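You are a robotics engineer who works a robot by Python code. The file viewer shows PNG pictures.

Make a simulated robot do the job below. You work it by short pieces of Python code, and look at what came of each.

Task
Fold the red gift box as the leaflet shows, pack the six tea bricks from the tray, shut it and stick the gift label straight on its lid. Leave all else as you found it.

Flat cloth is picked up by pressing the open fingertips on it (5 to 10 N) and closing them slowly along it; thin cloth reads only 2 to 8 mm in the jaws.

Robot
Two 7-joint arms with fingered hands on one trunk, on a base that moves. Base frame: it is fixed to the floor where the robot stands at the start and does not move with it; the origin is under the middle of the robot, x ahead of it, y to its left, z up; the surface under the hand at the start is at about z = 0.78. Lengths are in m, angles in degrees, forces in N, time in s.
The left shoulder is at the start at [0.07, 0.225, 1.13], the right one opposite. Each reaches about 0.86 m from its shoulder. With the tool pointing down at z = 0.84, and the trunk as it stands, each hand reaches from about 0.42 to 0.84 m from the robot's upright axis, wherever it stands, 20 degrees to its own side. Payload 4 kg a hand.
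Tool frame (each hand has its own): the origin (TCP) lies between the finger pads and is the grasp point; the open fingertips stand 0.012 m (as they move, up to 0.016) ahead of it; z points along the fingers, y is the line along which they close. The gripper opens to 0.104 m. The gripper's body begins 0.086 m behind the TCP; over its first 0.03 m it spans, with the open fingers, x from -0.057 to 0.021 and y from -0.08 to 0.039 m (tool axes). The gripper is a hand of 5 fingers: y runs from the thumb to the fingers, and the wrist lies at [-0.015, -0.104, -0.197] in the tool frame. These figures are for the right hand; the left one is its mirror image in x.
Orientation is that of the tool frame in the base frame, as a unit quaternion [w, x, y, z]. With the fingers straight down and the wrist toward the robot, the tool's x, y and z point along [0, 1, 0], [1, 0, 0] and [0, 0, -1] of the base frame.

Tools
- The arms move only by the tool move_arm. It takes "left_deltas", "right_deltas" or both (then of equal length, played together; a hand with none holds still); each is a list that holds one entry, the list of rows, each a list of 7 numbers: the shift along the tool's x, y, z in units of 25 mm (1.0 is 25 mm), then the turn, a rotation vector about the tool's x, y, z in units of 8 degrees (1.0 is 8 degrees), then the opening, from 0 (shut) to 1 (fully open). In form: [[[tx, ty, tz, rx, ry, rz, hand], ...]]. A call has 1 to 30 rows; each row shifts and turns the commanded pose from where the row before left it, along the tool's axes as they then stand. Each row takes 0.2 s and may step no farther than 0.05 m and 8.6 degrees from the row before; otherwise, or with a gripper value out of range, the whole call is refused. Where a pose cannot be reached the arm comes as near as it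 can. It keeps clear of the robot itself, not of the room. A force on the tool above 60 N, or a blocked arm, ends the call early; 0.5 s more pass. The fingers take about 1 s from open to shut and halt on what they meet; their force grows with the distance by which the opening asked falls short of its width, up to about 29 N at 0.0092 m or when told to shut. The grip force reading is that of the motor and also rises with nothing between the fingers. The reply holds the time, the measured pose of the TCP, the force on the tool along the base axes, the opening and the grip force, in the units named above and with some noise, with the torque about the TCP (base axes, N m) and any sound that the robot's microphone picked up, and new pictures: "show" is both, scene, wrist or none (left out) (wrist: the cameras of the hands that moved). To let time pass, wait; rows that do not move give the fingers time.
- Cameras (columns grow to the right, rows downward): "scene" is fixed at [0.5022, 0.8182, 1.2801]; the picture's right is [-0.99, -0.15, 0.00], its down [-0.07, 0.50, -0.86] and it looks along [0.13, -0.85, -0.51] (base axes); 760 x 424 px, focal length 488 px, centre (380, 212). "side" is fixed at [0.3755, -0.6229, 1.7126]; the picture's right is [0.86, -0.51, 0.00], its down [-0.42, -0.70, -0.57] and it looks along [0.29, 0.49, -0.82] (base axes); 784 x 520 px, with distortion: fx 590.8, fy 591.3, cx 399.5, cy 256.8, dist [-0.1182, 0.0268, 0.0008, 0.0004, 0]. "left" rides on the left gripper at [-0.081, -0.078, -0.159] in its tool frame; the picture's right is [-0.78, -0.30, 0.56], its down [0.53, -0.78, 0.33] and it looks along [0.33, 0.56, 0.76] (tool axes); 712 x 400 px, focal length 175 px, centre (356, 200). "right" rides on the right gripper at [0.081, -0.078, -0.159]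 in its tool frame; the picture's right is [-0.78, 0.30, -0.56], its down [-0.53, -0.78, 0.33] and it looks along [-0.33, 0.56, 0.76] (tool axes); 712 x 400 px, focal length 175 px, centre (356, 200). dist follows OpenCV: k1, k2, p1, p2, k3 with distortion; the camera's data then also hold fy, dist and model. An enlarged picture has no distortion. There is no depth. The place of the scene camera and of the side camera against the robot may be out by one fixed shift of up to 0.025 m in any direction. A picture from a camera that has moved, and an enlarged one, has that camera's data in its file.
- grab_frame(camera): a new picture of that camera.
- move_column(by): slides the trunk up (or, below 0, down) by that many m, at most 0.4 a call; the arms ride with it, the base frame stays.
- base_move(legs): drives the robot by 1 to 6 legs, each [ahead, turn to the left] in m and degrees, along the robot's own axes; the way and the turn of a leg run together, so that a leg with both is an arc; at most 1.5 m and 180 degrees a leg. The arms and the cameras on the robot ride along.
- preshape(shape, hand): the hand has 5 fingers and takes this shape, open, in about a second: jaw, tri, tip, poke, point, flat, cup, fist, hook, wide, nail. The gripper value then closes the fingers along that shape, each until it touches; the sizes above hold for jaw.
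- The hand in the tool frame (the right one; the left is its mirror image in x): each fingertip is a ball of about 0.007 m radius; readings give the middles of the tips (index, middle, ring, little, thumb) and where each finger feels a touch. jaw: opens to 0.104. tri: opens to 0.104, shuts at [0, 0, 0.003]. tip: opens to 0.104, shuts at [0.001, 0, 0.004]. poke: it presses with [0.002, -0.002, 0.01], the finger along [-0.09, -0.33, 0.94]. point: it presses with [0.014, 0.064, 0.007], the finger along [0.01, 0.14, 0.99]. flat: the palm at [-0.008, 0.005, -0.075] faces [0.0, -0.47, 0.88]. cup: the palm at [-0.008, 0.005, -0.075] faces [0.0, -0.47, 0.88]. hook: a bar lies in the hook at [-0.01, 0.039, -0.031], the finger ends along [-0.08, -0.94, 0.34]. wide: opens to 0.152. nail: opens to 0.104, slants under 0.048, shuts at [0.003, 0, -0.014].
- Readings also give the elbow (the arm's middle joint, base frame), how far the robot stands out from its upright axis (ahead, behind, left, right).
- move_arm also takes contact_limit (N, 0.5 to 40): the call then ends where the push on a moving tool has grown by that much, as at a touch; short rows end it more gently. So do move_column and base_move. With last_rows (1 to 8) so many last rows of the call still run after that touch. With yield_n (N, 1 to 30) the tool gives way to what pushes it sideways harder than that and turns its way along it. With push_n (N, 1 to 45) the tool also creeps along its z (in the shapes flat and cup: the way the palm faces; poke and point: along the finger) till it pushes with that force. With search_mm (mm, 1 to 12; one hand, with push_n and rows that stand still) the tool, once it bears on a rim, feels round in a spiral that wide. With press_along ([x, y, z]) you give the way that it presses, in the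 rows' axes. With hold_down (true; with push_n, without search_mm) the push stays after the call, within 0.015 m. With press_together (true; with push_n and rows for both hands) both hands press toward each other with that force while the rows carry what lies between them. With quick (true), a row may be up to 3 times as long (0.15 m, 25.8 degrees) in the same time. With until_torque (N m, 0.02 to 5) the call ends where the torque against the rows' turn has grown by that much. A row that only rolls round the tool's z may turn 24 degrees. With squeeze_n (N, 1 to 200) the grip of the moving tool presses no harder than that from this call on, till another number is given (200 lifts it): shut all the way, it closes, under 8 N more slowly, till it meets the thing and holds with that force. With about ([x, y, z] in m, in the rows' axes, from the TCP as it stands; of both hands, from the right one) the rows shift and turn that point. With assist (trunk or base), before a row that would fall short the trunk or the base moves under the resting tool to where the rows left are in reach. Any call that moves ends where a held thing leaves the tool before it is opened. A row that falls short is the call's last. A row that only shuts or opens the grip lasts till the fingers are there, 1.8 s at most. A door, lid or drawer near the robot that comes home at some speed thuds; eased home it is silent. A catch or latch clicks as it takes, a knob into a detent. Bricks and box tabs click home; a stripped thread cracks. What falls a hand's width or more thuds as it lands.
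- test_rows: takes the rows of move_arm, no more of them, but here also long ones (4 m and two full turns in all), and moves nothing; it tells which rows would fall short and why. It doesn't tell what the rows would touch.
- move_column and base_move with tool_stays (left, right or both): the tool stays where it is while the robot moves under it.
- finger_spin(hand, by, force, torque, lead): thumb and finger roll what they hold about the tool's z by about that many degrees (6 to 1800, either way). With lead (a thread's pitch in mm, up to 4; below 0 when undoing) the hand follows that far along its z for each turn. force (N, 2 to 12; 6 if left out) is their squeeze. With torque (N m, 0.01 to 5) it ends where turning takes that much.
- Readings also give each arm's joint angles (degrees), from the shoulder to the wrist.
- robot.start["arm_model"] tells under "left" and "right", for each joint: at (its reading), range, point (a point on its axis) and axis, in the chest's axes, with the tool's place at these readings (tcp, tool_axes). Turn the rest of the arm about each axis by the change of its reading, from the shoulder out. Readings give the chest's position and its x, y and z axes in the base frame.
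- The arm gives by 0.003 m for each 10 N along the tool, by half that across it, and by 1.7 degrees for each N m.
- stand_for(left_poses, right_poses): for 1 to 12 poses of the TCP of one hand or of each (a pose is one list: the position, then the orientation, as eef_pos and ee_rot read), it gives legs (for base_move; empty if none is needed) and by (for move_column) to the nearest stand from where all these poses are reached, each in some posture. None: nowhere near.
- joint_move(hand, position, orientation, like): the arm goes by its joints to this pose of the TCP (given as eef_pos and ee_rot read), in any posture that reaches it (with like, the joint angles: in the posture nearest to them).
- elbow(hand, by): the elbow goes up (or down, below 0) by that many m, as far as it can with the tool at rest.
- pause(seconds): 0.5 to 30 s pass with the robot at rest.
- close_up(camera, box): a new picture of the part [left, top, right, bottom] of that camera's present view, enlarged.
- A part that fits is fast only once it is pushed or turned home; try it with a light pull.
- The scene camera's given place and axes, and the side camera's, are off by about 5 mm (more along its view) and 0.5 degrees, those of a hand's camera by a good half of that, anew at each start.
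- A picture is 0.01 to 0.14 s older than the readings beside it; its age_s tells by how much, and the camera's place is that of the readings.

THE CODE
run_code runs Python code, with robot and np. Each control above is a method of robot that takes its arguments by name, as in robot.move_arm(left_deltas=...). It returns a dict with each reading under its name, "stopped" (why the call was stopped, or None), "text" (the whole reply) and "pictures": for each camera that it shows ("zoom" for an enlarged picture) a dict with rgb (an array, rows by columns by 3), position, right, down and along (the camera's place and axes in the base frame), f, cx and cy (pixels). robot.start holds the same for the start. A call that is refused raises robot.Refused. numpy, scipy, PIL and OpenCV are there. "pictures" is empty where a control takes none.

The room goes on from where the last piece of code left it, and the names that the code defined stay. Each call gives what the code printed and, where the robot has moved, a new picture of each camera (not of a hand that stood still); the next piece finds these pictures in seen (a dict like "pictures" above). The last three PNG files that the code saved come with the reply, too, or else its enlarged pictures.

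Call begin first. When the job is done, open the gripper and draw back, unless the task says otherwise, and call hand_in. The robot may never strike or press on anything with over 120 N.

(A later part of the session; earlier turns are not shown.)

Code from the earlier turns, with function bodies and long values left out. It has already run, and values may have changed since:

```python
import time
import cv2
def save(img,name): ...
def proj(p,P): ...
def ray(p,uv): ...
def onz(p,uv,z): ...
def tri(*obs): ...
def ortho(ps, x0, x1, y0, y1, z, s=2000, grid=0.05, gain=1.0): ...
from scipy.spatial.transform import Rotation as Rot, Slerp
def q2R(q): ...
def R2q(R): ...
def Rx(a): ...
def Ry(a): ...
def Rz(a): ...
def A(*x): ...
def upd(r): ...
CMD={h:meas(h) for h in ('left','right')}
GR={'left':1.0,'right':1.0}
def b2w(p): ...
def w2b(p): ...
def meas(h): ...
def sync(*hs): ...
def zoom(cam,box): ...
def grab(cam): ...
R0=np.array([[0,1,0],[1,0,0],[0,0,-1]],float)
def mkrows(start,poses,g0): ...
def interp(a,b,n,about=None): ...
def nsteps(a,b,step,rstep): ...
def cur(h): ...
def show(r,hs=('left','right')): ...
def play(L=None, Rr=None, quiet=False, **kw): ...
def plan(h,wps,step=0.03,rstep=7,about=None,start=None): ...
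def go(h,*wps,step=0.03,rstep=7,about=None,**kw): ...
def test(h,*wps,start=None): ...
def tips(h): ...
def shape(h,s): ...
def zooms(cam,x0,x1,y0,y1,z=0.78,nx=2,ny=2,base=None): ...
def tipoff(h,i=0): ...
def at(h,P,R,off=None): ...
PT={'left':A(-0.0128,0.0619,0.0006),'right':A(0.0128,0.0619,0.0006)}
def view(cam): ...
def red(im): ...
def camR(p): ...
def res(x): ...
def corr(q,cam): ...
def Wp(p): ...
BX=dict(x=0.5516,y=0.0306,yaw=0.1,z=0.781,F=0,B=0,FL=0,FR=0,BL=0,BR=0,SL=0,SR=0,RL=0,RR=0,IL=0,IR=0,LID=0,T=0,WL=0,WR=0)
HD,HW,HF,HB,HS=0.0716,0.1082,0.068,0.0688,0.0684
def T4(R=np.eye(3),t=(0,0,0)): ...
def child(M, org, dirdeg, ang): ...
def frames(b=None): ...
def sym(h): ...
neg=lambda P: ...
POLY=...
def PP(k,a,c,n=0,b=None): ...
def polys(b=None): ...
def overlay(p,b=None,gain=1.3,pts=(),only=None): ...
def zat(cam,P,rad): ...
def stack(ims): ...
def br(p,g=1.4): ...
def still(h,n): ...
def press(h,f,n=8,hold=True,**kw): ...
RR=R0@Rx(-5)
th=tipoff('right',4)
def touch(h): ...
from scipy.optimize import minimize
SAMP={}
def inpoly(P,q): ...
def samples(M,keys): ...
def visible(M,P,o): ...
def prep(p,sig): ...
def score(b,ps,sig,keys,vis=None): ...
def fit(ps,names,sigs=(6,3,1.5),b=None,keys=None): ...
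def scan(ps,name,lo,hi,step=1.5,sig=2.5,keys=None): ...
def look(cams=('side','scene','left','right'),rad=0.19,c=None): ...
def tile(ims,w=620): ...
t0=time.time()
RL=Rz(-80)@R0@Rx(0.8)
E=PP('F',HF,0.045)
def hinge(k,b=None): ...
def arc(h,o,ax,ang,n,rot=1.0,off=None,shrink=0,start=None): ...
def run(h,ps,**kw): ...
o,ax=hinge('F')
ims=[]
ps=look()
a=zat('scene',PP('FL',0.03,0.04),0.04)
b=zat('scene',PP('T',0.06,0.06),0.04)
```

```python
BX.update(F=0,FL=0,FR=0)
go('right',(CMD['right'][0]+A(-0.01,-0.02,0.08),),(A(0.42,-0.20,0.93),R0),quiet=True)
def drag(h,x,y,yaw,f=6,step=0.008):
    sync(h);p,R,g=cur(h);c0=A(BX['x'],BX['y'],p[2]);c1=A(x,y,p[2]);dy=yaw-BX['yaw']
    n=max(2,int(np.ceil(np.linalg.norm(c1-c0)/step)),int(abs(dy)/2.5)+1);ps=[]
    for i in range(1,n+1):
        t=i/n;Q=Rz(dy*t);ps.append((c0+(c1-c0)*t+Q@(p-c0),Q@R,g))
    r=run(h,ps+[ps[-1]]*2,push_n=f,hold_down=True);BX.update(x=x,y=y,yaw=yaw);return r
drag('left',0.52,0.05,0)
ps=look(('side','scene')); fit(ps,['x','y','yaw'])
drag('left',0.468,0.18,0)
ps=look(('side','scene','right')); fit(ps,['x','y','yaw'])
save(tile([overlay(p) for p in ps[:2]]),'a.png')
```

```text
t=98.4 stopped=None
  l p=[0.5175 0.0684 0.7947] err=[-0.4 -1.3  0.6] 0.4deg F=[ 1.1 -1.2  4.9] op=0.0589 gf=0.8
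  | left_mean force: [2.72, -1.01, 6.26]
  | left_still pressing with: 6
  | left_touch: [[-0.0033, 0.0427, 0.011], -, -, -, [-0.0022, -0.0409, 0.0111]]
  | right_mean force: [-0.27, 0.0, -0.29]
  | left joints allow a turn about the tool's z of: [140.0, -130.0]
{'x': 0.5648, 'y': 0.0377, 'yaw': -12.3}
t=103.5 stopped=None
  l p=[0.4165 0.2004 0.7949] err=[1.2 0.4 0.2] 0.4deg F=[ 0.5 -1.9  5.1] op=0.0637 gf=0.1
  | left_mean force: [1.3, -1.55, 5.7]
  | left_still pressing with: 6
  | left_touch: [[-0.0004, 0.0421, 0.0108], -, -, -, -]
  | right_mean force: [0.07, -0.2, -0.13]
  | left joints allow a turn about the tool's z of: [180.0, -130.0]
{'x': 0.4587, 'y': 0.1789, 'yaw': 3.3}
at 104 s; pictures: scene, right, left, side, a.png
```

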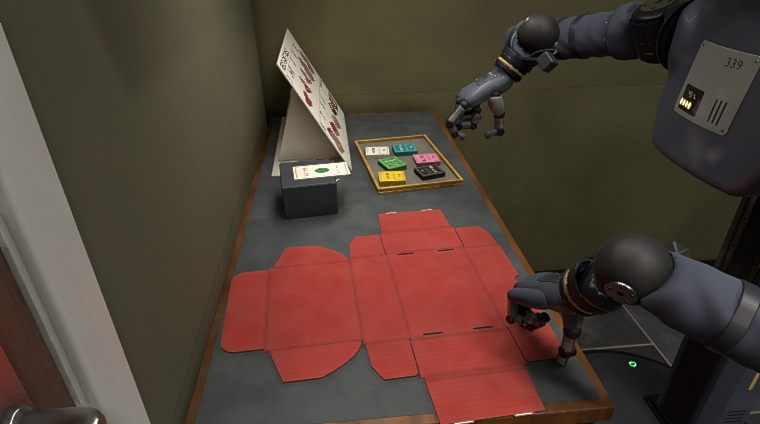

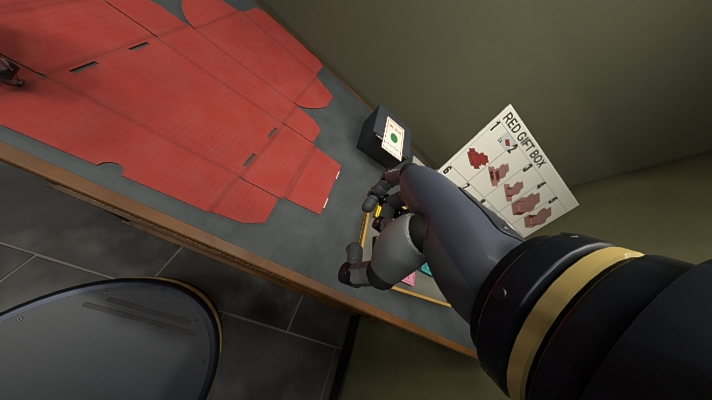

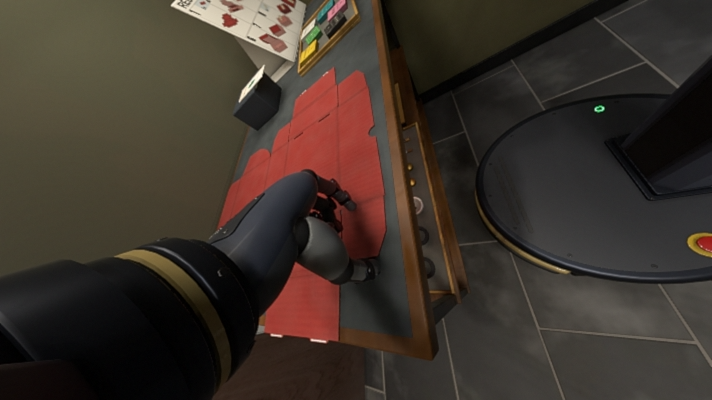

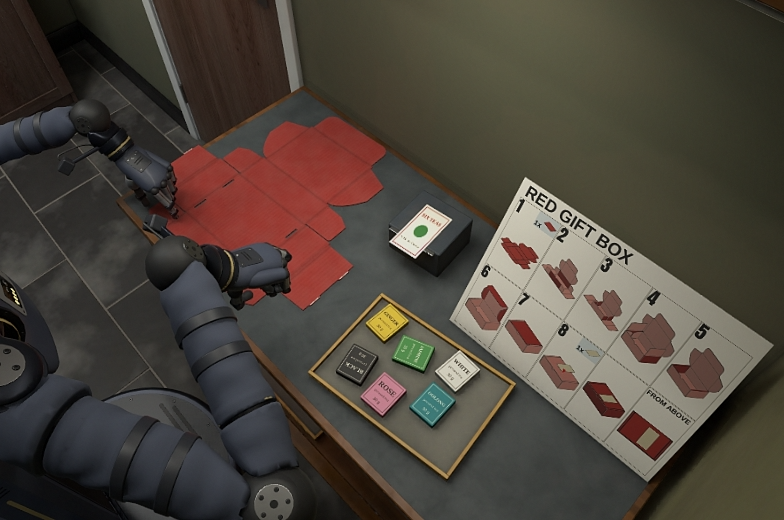

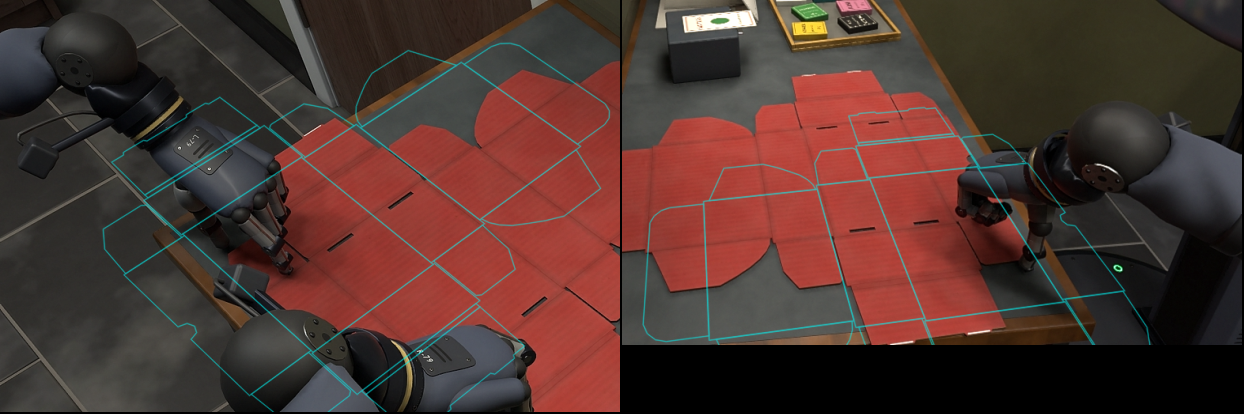

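```python
DR=[grab('left'),grab('right')]
sync('left'); go('left',(CMD['left'][0]+A(0,0,0.10),),quiet=True); sync('left')
def coarse(ps,rng=0.05,yr=15,keys=None,b=None):
    b=b if b is not None else BX; keys=keys or list(POLY)
    def sc(bb):
        s=0;Pl=polys(bb)
        for p in ps:
            if 'rm' not in p:
                p['rm']=cv2.resize((red(p['rgb'])>0.6).astype(np.float32),None,fx=0.25,fy=0.25,interpolation=cv2.INTER_AREA)
            m=np.zeros(p['rm'].shape,np.uint8)
            for k in keys: cv2.fillPoly(m,[np.int32(proj(p,Pl[k])*4)],1,8,4)
            s+=(m*(p['rm']-0.25)).sum()
        return s
    best=None
    for d in [(0,0,0),(1,0,0),(-1,0,0),(0,1,0),(0,-1,0),(0,0,1),(0,0,-1)]:
        x0=A(b['x']+d[0]*rng*0.6,b['y']+d[1]*rng*0.6,b['yaw']+d[2]*yr*0.6)
        r=minimize(lambda x:-sc({**b,'x':x[0],'y':x[1],'yaw':x[2]}),x0,method='Nelder-Mead',options=dict(initial_simplex=x0+np.vstack([np.zeros(3),np.diag([rng/3,rng/3,yr/3])]),maxfev=90,xatol=1e-3,fatol=1))
        if best is None or r.fun<best.fun: best=r
    b.update(x=float(best.x[0]),y=float(best.x[1]),yaw=float(best.x[2]))
BX.update(x=0.54,y=0.06,yaw=2)
ps=look(('side','scene'),rad=0.26); coarse(ps); fit(ps,['x','y','yaw'])
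d1=zat('left',(0.34,0.1,0.70),0.16); d2=zat('side',(0.34,-0.1,0.70),0.2)
save(tile([overlay(p) for p in ps]),'a.png'); save(stack([br(d1,1.8),br(d2,2.2)]),'b.png')
```

```text
{'x': 0.5323, 'y': 0.0627, 'yaw': 3.3}
at 105 s; pictures: scene, left, side, a.png, b.png
```

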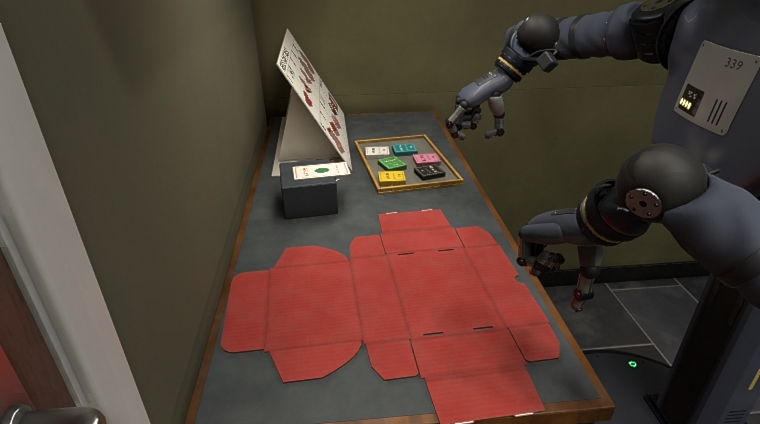

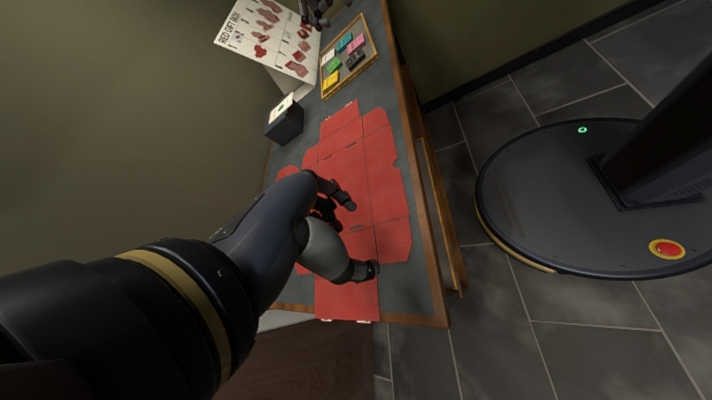

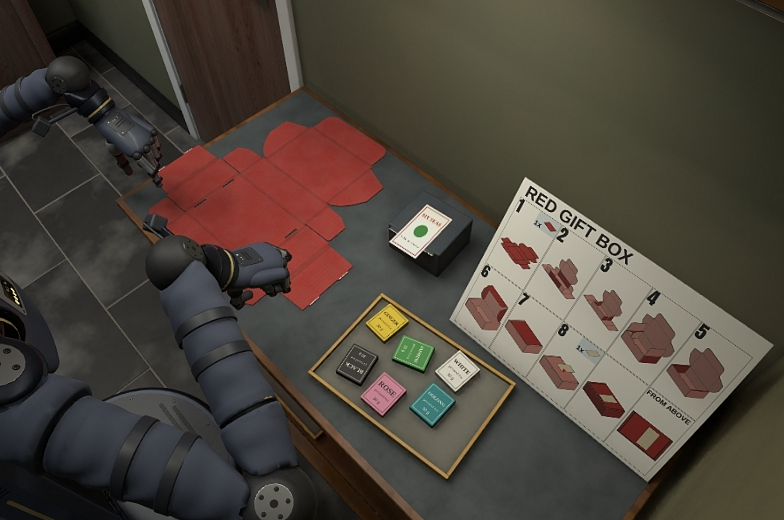

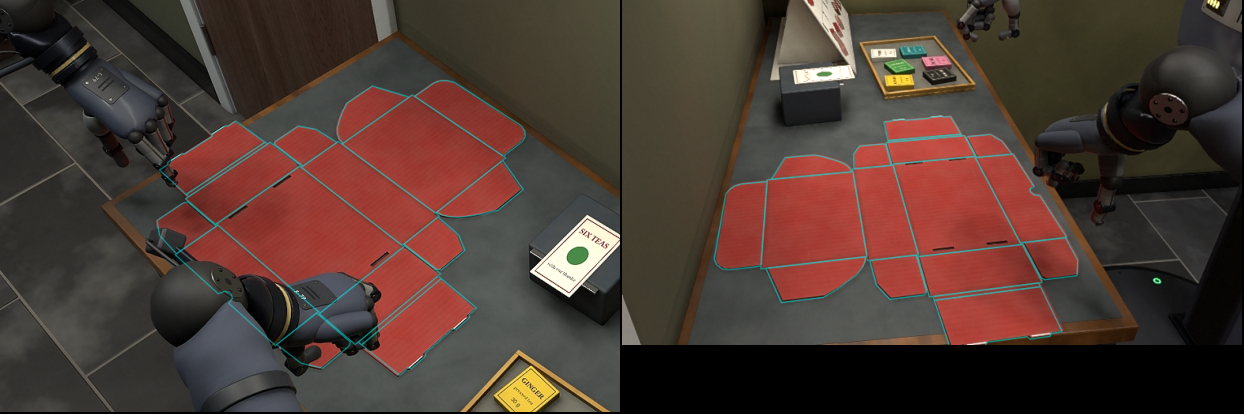

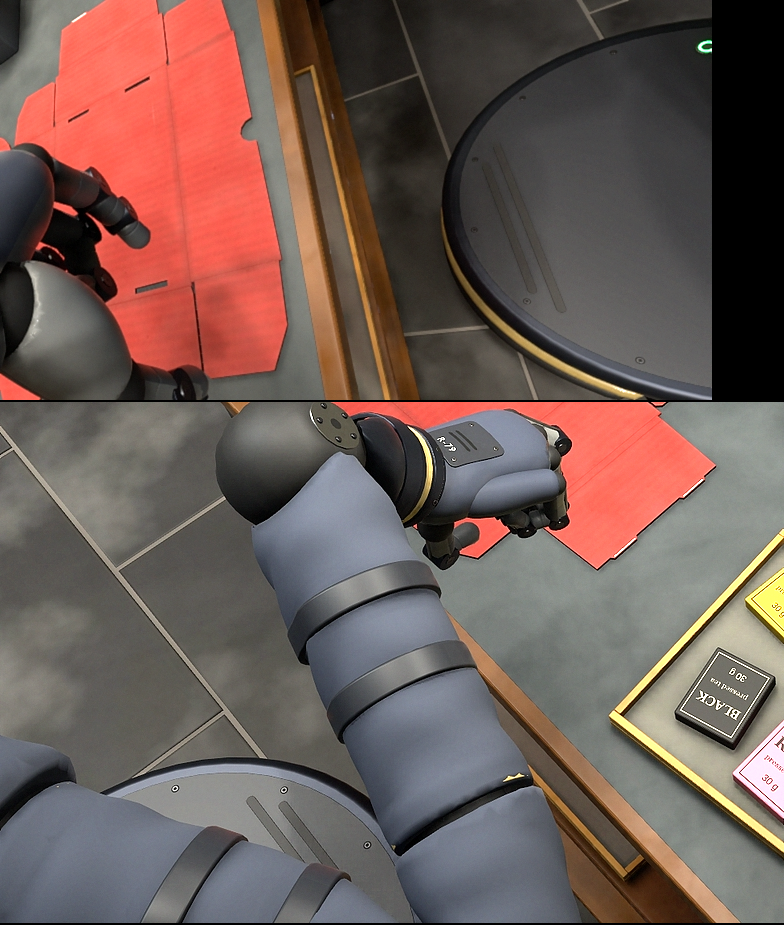

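```python
shape('left','point'); shape('right','point'); sync()
def RH(yaw,pitch=0,roll=0): return Rz(yaw)@Ry(-pitch)@Rx(roll)@R0   # pitch>0 : fingers point forward
def gop(h,*wps,**kw):  # waypoints of the index tip centre
    return go(h,*[(at(h,w[0],w[1] if len(w)>1 else CMD[h][1],PT[h]),w[1] if len(w)>1 else None) for w in wps],about=PT[h],**kw)
def tip(h): return tips(h)[0]
def ctip(h): return CMD[h][0]+CMD[h][1]@PT[h]
RLh=RH(-35,12); RRh=RH(35,12)
pl=PP('base',0.045,0.085); pr=PP('base',0.045,-0.085)
gop('left',(pl+A(0,0,0.08),RLh),(pl+A(0,0,0.018),),quiet=True); gop('right',(pr+A(0,0,0.10),RRh),(pr+A(0,0,0.018),),quiet=True)
for h,p in (('left',pl),('right',pr)): gop(h,(p+A(0,0,0.002),),step=0.002,contact_limit=2,quiet=True)
play(still('left',6),still('right',6),push_n=4)
def drag2(x,y,yaw,f=4,step=0.008):
    sync();dy=yaw-BX['yaw'];c0=A(BX['x'],BX['y'],0);c1=A(x,y,0)
    n=max(2,int(np.ceil(np.linalg.norm(c1-c0)/step)),int(abs(dy)/2.5)+1);PS={}
    for h in ('left','right'):
        p,R,g=cur(h);t0=p+R@PT[h];PS[h]=[(c0+(c1-c0)*i/n+Rz(dy*i/n)@(t0-c0)-R@PT[h],R,g) for i in list(range(1,n+1))+[n,n]]
    r=play(PS['left'],PS['right'],push_n=f);BX.update(x=x,y=y,yaw=yaw);return r
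drag2(0.512,0.083,1.5)
ps=look(('side','scene'),rad=0.26); coarse(ps,0.03,6); fit(ps,['x','y','yaw'])
save(tile([overlay(p) for p in ps]),'a.png')
```

```text
t=118.8 stopped=stopped in row 24 (left hand): the force on the tool changed by as much as was asked; the commanded pose now lies on the row's line, as far along as the tool got
  l p=[0.5322 0.195  0.7747] err=[ 2.3 -0.5  4. ] 0.5deg F=[0.4 2.1 1.8] op=0.0000 gf=0.0
  | left_touch: [[-0.0136, 0.0617, 0.0043], -, -, -, -]
  | left joints allow a turn about the tool's z of: [190.0, -120.0]
  | stopped in row 24 (left hand): the force on the tool changed by as much as was asked; the commanded pose now lies on the row's line, as far along as the tool got
t=124.1 stopped=stopped in row 24 (right hand): the force on the tool changed by as much as was asked; the commanded pose now lies on the row's line, as far along as the tool got
  r p=[ 0.5362 -0.0627  0.7748] err=[-3.5  2.1  4.1] 0.5deg F=[-0.8  1.4  1.9] op=0.0000 gf=0.1
  | left_touch: [[-0.0139, 0.0595, 0.0056], -, -, -, -]
  | right_touch: [[0.0137, 0.0617, 0.0051], -, -, -, -]
  | right joints allow a turn about the tool's z of: [100.0, -200.0]
  | stopped in row 24 (right hand): the force on the tool changed by as much as was asked; the commanded pose now lies on the row's line, as far along as the tool got
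t=125.8 stopped=None
  l p=[0.5323 0.1944 0.7741] err=[ 0.1 -0.6 -0.6] 0.3deg F=[-0.8 -0.6  2.1] op=0.0962 gf=0.0
  r p=[ 0.5368 -0.0625  0.774 ] err=[ 0.6  0.2 -0.8] 0.4deg F=[-0.8  0.1  4.1] op=0.0960 gf=0.1
  | left_mean force: [-1.31, 0.43, 2.63]
  | left_touch: [[-0.0138, 0.0615, 0.0056], -, -, -, -]
  | right_mean force: [-0.39, 0.2, 2.95]
  | right_touch: [[0.0137, 0.0608, 0.0047], -, -, -, -]
  | left joints allow a turn about the tool's z of: [190.0, -120.0]
  | right joints allow a turn about the tool's z of: [100.0, -200.0]
t=127.5 stopped=None
  l p=[0.5184 0.2121 0.7713] err=[ 3.7 -1.2 -2.8] 0.8deg F=[ 1.8 -1.9  6. ] op=0.0000 gf=0.0
  r p=[ 0.5142 -0.0444  0.7728] err=[ 0.2 -0.8 -1.2] 0.2deg F=[ 1.2 -0.5  5.1] op=0.0002 gf=0.0
  | left_mean force: [1.5, -0.79, 5.56]
  | left_touch: [[-0.0136, 0.0649, 0.0042], -, -, -, -]
  | right_mean force: [1.44, -0.73, 4.63]
  | right_touch: [[0.0139, 0.0627, 0.0051], -, -, -, -]
  | left joints allow a turn about the tool's z of: [190.0, -130.0]
  | right joints allow a turn about the tool's z of: [100.0, -210.0]
{'x': 0.5286, 'y': 0.0662, 'yaw': 3.0}
at 128 s; pictures: scene, right, left, side, a.png
```

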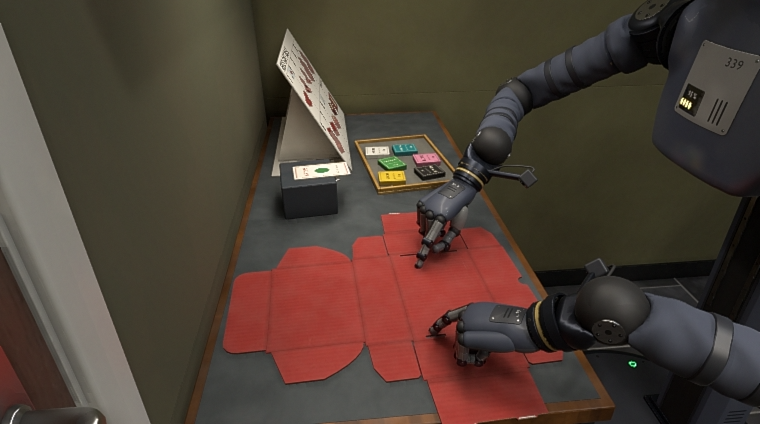

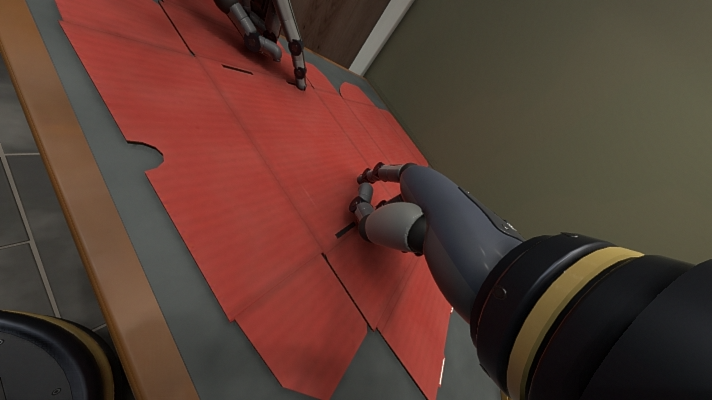

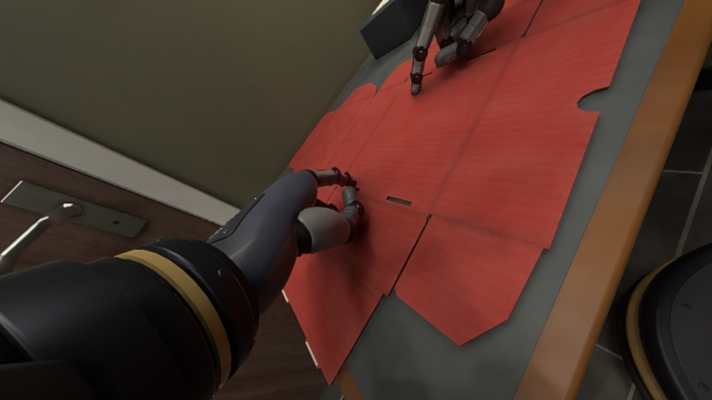

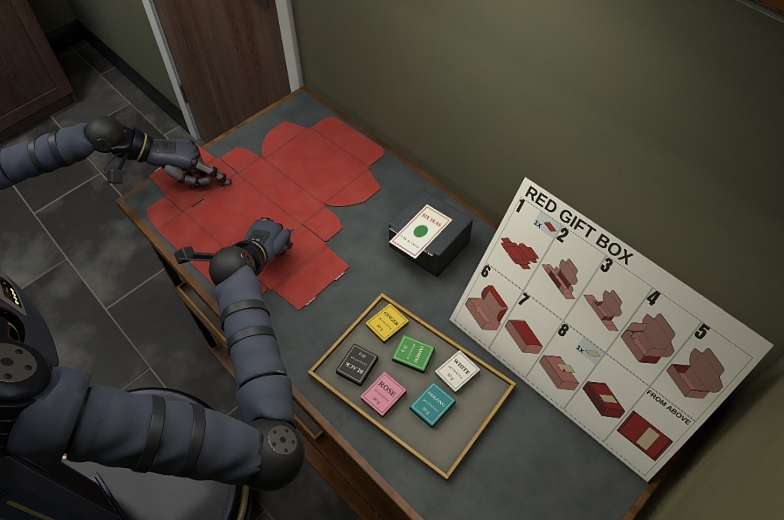

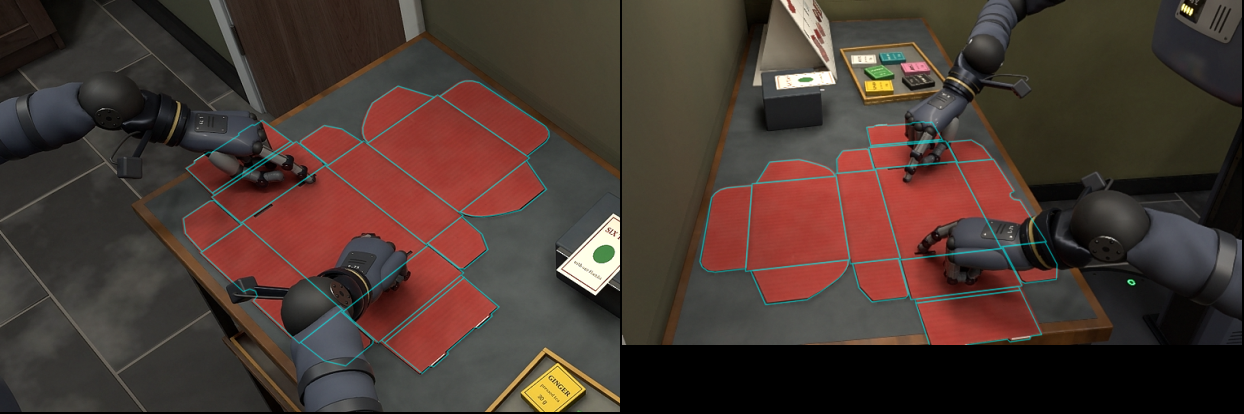

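```python
def go2(L,R_,step=0.03,rstep=7,tipmode=True,**kw):
    # L, R_: (tip position, orientation or None) for each hand, played together
    E={}
    for h,w in (('left',L),('right',R_)):
        if w is None: continue
        R=CMD[h][1] if len(w)<2 or w[1] is None else w[1]
        E[h]=(at(h,w[0],R,PT[h]) if tipmode else np.array(w[0],float),R,GR[h] if len(w)<3 else w[2])
    n=max(nsteps(cur(h),E[h],step,rstep) for h in E)
    P={h:interp(cur(h),E[h],n,PT[h] if tipmode else None) for h in E}
    return play(P.get('left'),P.get('right'),**kw)
UP=A(0,0,1)
sync(); go2((ctip('left')+0.03*UP,),(ctip('right')+0.03*UP,),quiet=True); sync()
RLh=RH(-20,0); RRh=RH(20,0)
pl=PP('base',0.086,0.190); pr=PP('base',0.086,-0.186)
go2((pl+0.03*UP,RLh),(pr+0.03*UP,RRh),quiet=True)
go2((pl+0.013*UP,),(pr+0.013*UP,),quiet=True)
play(still('left',8),still('right',8),push_n=2); print(tip('left'),tip('right'),pl,pr)
d=A(-0.04,0,0)
go2((ctip('left')+d+A(0.004,0,0),),(ctip('right')+d+A(-0.004,0,0),),step=0.005,push_n=2); print(tip('left'),tip('right'))
BX['x']-=0.033
ps=look(('side','scene'),rad=0.26); coarse(ps,0.03,6); fit(ps,['x','y','yaw'])
save(tile([overlay(p) for p in ps]),'a.png')
```

```text
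t=132.4 stopped=None
  l p=[0.5525 0.2928 0.7882] err=[ 1.6 -0.8 -6.4] 0.3deg F=[ 0.1 -0.2  0.5] op=0.0959 gf=0.1
  r p=[ 0.5711 -0.1479  0.7862] err=[ 0.8  0.5 -8.4] 0.1deg F=[0.1 0.1 0. ] op=0.0002 gf=0.0
  | left_mean force: [0.04, -0.15, -0.13]
  | right_mean force: [0.11, -0.12, -0.23]
  | left joints allow a turn about the tool's z of: [170.0, -90.0]
  | right joints allow a turn about the tool's z of: [150.0, -180.0]
[0.6061 0.259  0.7879] [ 0.6249 -0.1127  0.7865] [0.6047 0.2604 0.781 ] [ 0.6242 -0.1151  0.781 ]
t=134.7 stopped=None
  l p=[0.5173 0.2922 0.7831] err=[ 0.9 -0.6 -5.1] 0.4deg F=[0.6 0.2 1.8] op=0.0000 gf=0.1
  r p=[ 0.5277 -0.1478  0.7845] err=[ 0.6  0.1 -1.7] 0.8deg F=[2.3 0.3 4.5] op=0.0002 gf=0.1
  | left_touch: [[-0.0141, 0.0636, 0.0051], -, -, -, -]
  | right_touch: [[0.0149, 0.0635, 0.0054], -, -, -, -]
  | left joints allow a turn about the tool's z of: [190.0, -120.0]
  | right joints allow a turn about the tool's z of: [70.0, -200.0]
[0.5722 0.2575 0.7845] [ 0.5834 -0.1129  0.7853]
{'x': 0.5041, 'y': 0.0682, 'yaw': 1.7}
at 135 s; pictures: scene, right, left, side, a.png
```

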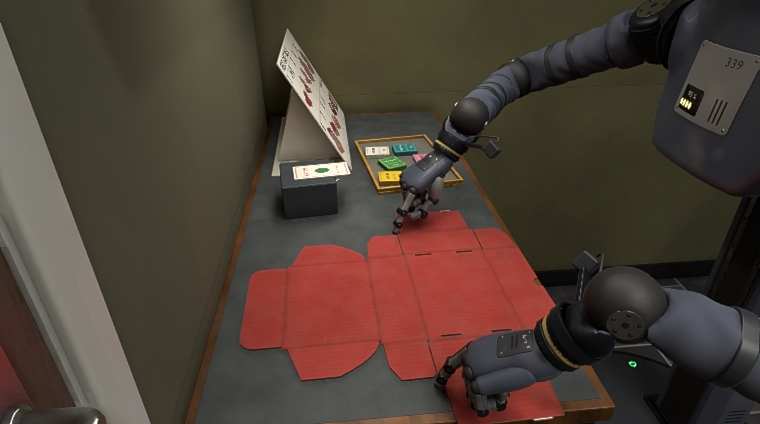

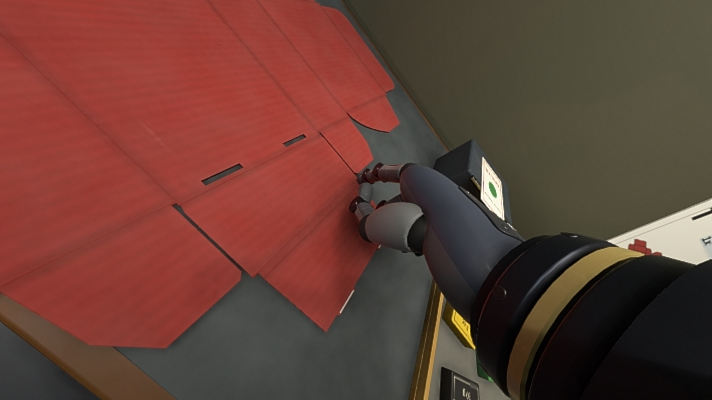

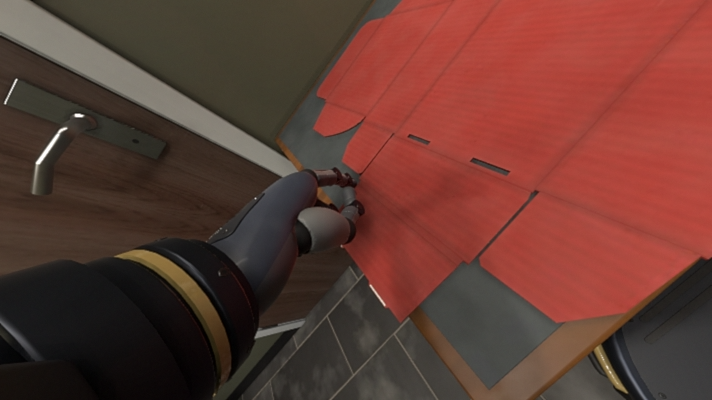

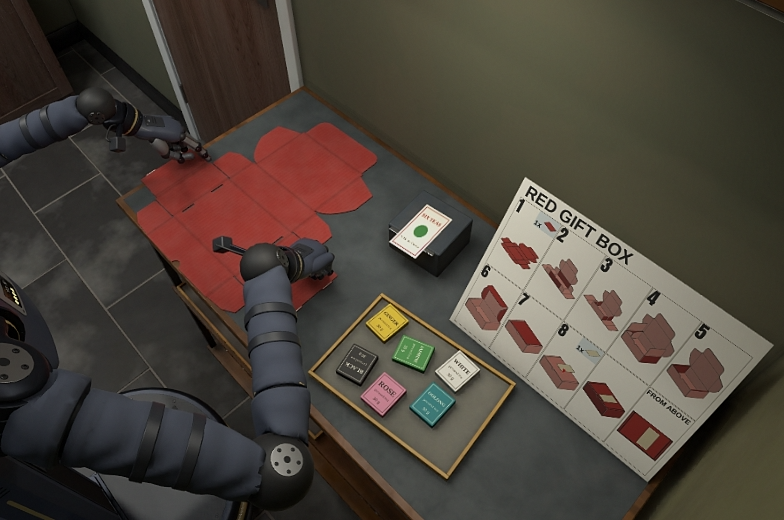

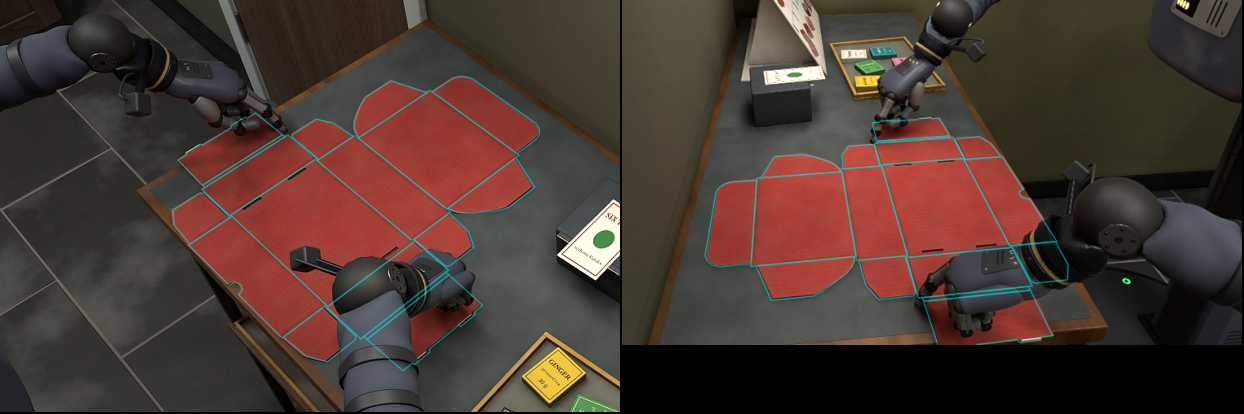

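```python
go2((ctip('left')+A(-0.036,0,0),),(ctip('right')+A(-0.046,0,0),),step=0.005,push_n=2); print(tip('left'),tip('right'))
BX['x']-=0.041;BX['yaw']=0.2
ps=look(('side','scene'),rad=0.26); fit(ps,['x','y','yaw'])
sync('left'); gop('left',(ctip('left')+0.04*UP,),(A(0.50,0.40,0.95),),quiet=True)
gop('right',(ctip('right')+A(0.0,0.055,0),),step=0.005,push_n=2); print(tip('right'))
BX['y']+=0.05
ps=look(('side','scene'),rad=0.26); coarse(ps,0.02,6); fit(ps,['x','y','yaw'])
save(tile([overlay(p) for p in ps]),'a.png')
```

```text
t=137.1 stopped=None
  l p=[0.4808 0.2921 0.7849] err=[-0.6 -0.   1.8] 0.1deg F=[ 1.  -0.6  3.2] op=0.0000 gf=0.1
  r p=[ 0.4817 -0.1464  0.7843] err=[ 0.   1.4 -0.2] 0.2deg F=[ 1.3 -1.1  3.5] op=0.0962 gf=0.0
  | left_touch: [[-0.0137, 0.0619, 0.0045], -, -, -, -]
  | right_touch: [[0.015, 0.0627, 0.0051], -, -, -, -]
  | left joints allow a turn about the tool's z of: [190.0, -80.0]
  | right joints allow a turn about the tool's z of: [60.0, -210.0]
[0.5343 0.2575 0.7854] [ 0.5355 -0.1126  0.7849]
{'x': 0.4623, 'y': 0.0701, 'yaw': 0.1}
t=142.1 stopped=None
  r p=[ 0.4822 -0.0913  0.7842] err=[ 0.5  0.1 -0.1] 0.5deg F=[0.5 0.2 1.5] op=0.0000 gf=0.1
  | right_touch: [[0.0132, 0.0629, 0.0046], -, -, -, -]
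  | right joints allow a turn about the tool's z of: [110.0, -220.0]
[ 0.5369 -0.0565  0.7844]
{'x': 0.4567, 'y': 0.1224, 'yaw': 0.3}
at 142 s; pictures: scene, right, left, side, a.png
```

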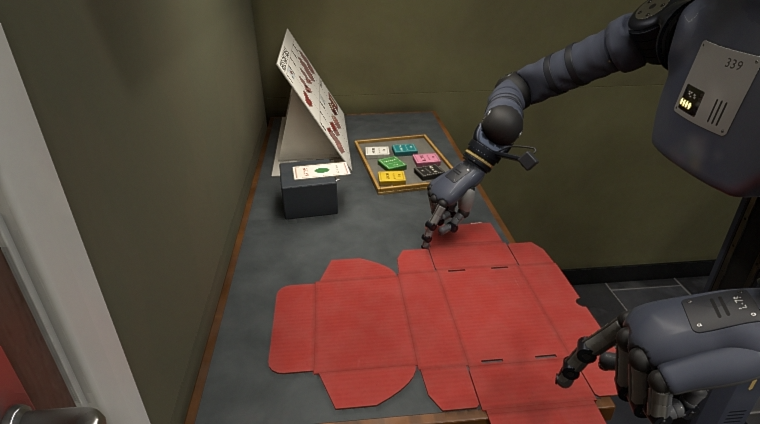

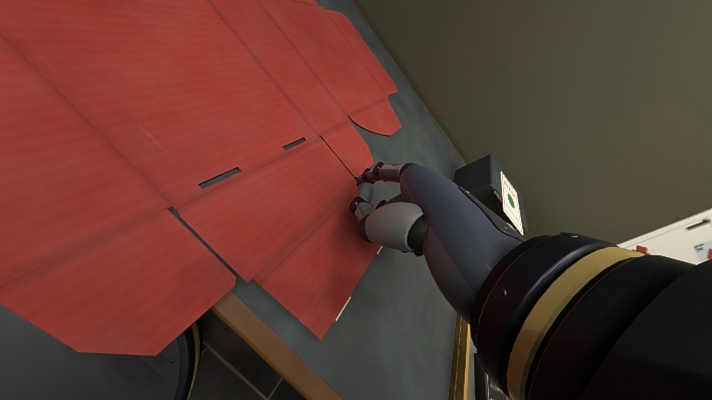

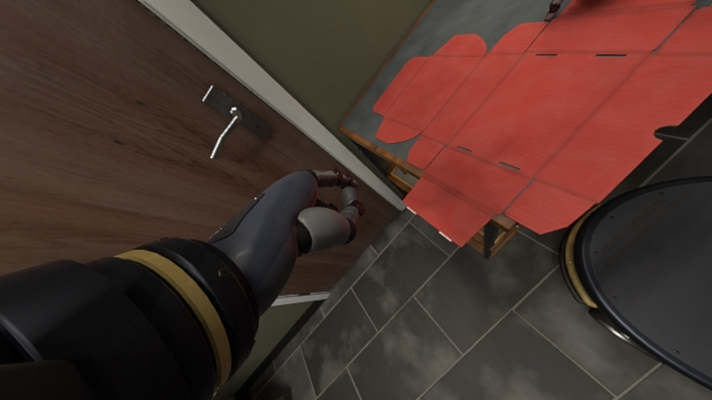

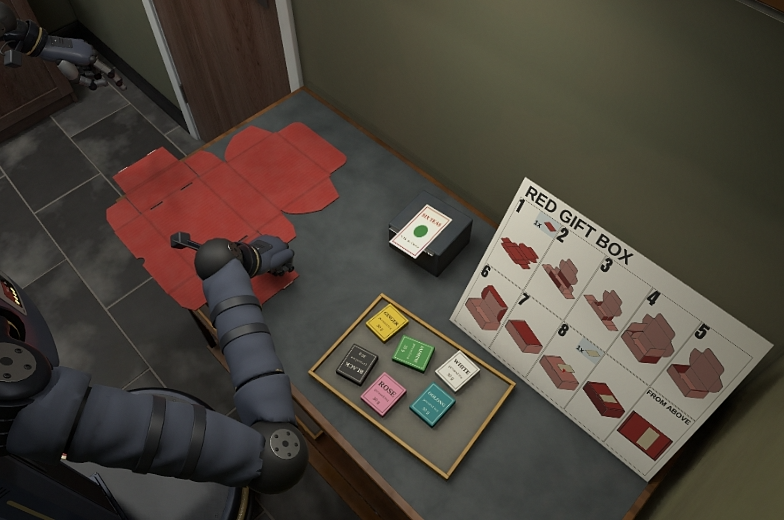

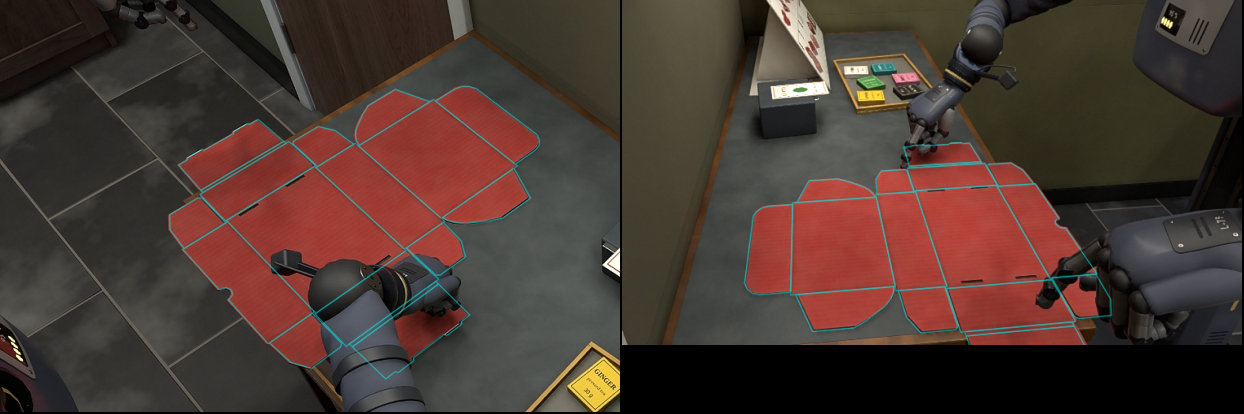

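```python
sync('right'); gop('right',(ctip('right')+0.08*UP,),quiet=True)
r=upd(robot.base_move(legs=[[-0.14,0]])); sync(); print(r['robot x, y, heading'],tip('left'),tip('right'))
def pp(k,a,c,n,ang=None):  # point of a panel at another angle of its own crease
    return PP(k,a,c,n,b=BX if ang is None else {**BX,k:ang})
ph=PP('base',0.005,0.045)
RLh=RH(-55,0); R1=RH(25,55)
p0=pp('F',0.056,0.04,-0.020)
print(ph,p0)
print(test('left',(at('left',ph+0.008*UP,RLh,PT['left']),RLh)))
print(test('right',(at('right',p0,R1,PT['right']),R1)))
```

```text
[-0.1341, -0.0307, 13.5] [0.3577 0.3994 0.9499] [ 0.3944 -0.0575  0.865 ]
[0.4614 0.1674 0.781 ] [0.3293 0.0816 0.761 ]
every row is in reach
left fingertips at the last pose, as now bent (base frame): [[0.408, 0.271, 0.789], [0.372, 0.334, 0.846], [0.381, 0.347, 0.852], [0.389, 0.356, 0.856], [0.382, 0.288, 0.816]]
every row is in reach
right fingertips at the last pose, as now bent (base frame): [[0.3, 0.158, 0.762], [0.246, 0.084, 0.738], [0.251, 0.069, 0.738], [0.256, 0.057, 0.74], [0.266, 0.136, 0.751]]
at 145 s; pictures: scene, right, left, side
```

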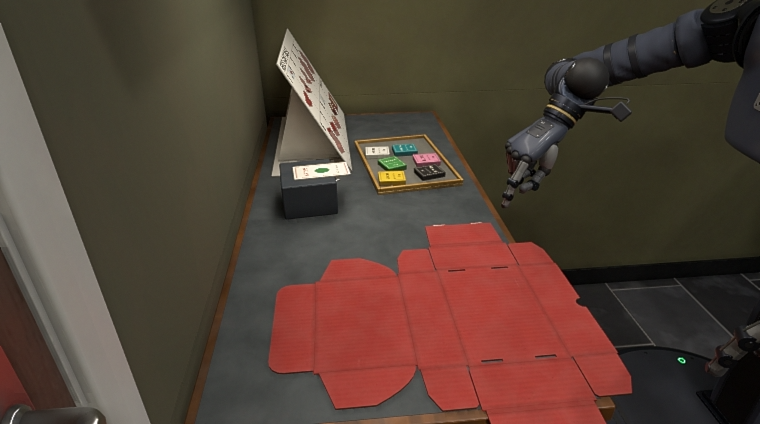

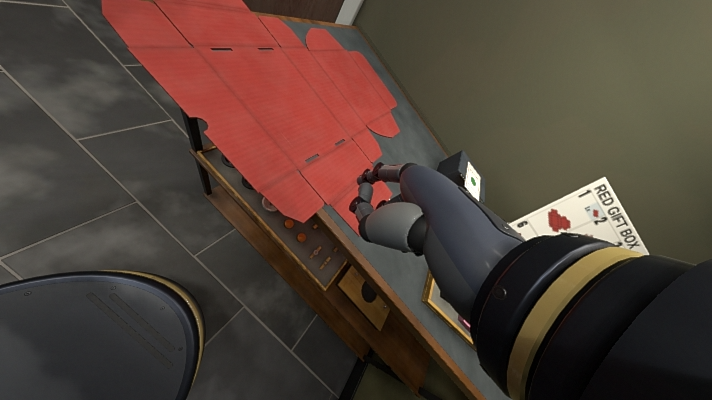

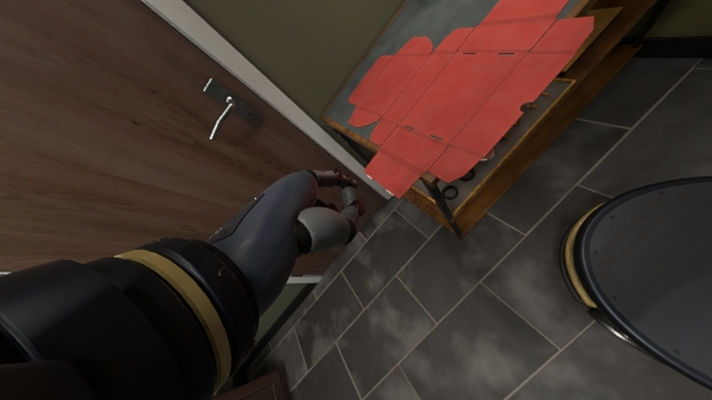

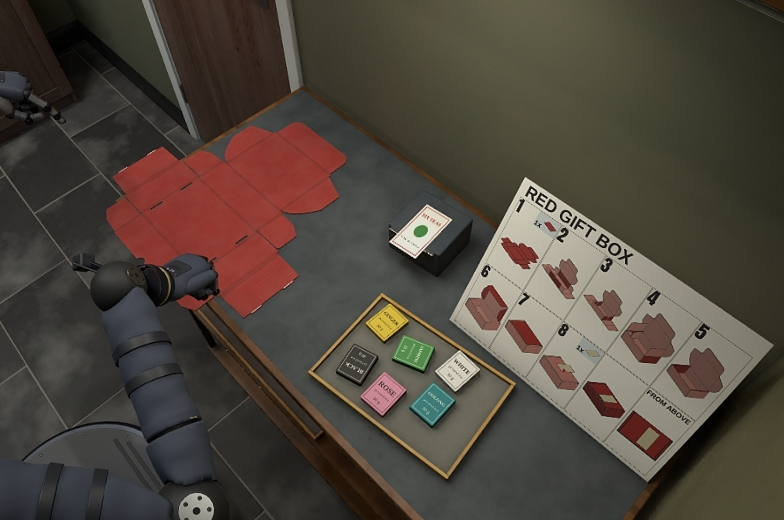

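```python
HP={'point':[
 [(0.012,0.030,-0.088,0.011),(0.012,0.054,-0.045,0.009),(0.013,0.059,-0.019,0.008),(0.013,0.062,0.001,0.007)],
 [(-0.010,0.032,-0.088,0.011),(-0.010,0.030,-0.038,0.009),(-0.009,0.002,-0.036,0.008),(-0.009,-0.007,-0.058,0.007)],
 [(-0.030,0.028,-0.088,0.011),(-0.028,0.024,-0.042,0.009),(-0.026,-0.003,-0.040,0.008),(-0.025,-0.010,-0.062,0.007)],
 [(-0.047,0.020,-0.090,0.011),(-0.044,0.015,-0.048,0.009),(-0.040,-0.005,-0.046,0.008),(-0.037,-0.011,-0.067,0.007)],
 [(0.005,-0.040,-0.115,0.016),(0.015,-0.015,-0.070,0.013),(0.018,0.008,-0.040,0.010),(0.018,0.031,-0.027,0.008)],
 [(0.008,0.022,-0.098,0.016),(0.0,-0.055,-0.138,0.02)],[(-0.02,0.024,-0.098,0.016),(-0.015,-0.055,-0.138,0.02)],[(-0.043,0.014,-0.098,0.016),(-0.03,-0.055,-0.138,0.02)],
 [(-0.015,-0.075,-0.158,0.04),(-0.015,-0.104,-0.197,0.042)],[(0.081,-0.078,-0.159,0.02),(0.089,-0.092,-0.178,0.02)]]}
def hmodel(h,p,R,shape='point',dense=True):
    out=[];s=1 if h=='right' else -1
    for ci,ch in enumerate(HP[shape]):
        ch=np.array(ch)*[s,1,1,1]
        for a,b in zip(ch[:-1],ch[1:]):
            n=max(2,int(np.linalg.norm((a-b)[:3])/0.004)+1) if dense else 2
            for t in np.linspace(0,1,n):
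                q=a+(b-a)*t; out.append([*(p+R@q[:3]),q[3],ci])
    return np.array(out)
def hover(pic,h,shape='point',im=None):
    im=br(pic,1.8) if im is None else im
    for q in hmodel(h,*meas(h),shape,False):
        u,v=proj(pic,q[:3])[0];rr=q[3]*pic['f']/((q[:3]-pic['position'])@pic['along'])
        if abs(u)<3000 and abs(v)<3000 and rr>0: cv2.circle(im,(int(u),int(v)),int(rr),[(0,255,0),(255,255,0),(0,255,255),(255,0,255),(255,80,80),(255,255,255)][min(int(q[4]),5)],1,cv2.LINE_AA)
    return im
gop('left',(A(0.50,0.20,0.92),RH(-80,0)),quiet=True); robot.pause(seconds=0.5)
ims=[]
for h,c,rad in (('right','scene',0.075),('right','side',0.085),('left','right',0.085),('left','side',0.085)):
    p,R=meas(h); ims.append(hover(zat(c,p+R@A(0,0,-0.06),rad),h))
save(tile(ims,760),'a.png')
```

```text
at 148 s; pictures: scene, left, side, a.png
```

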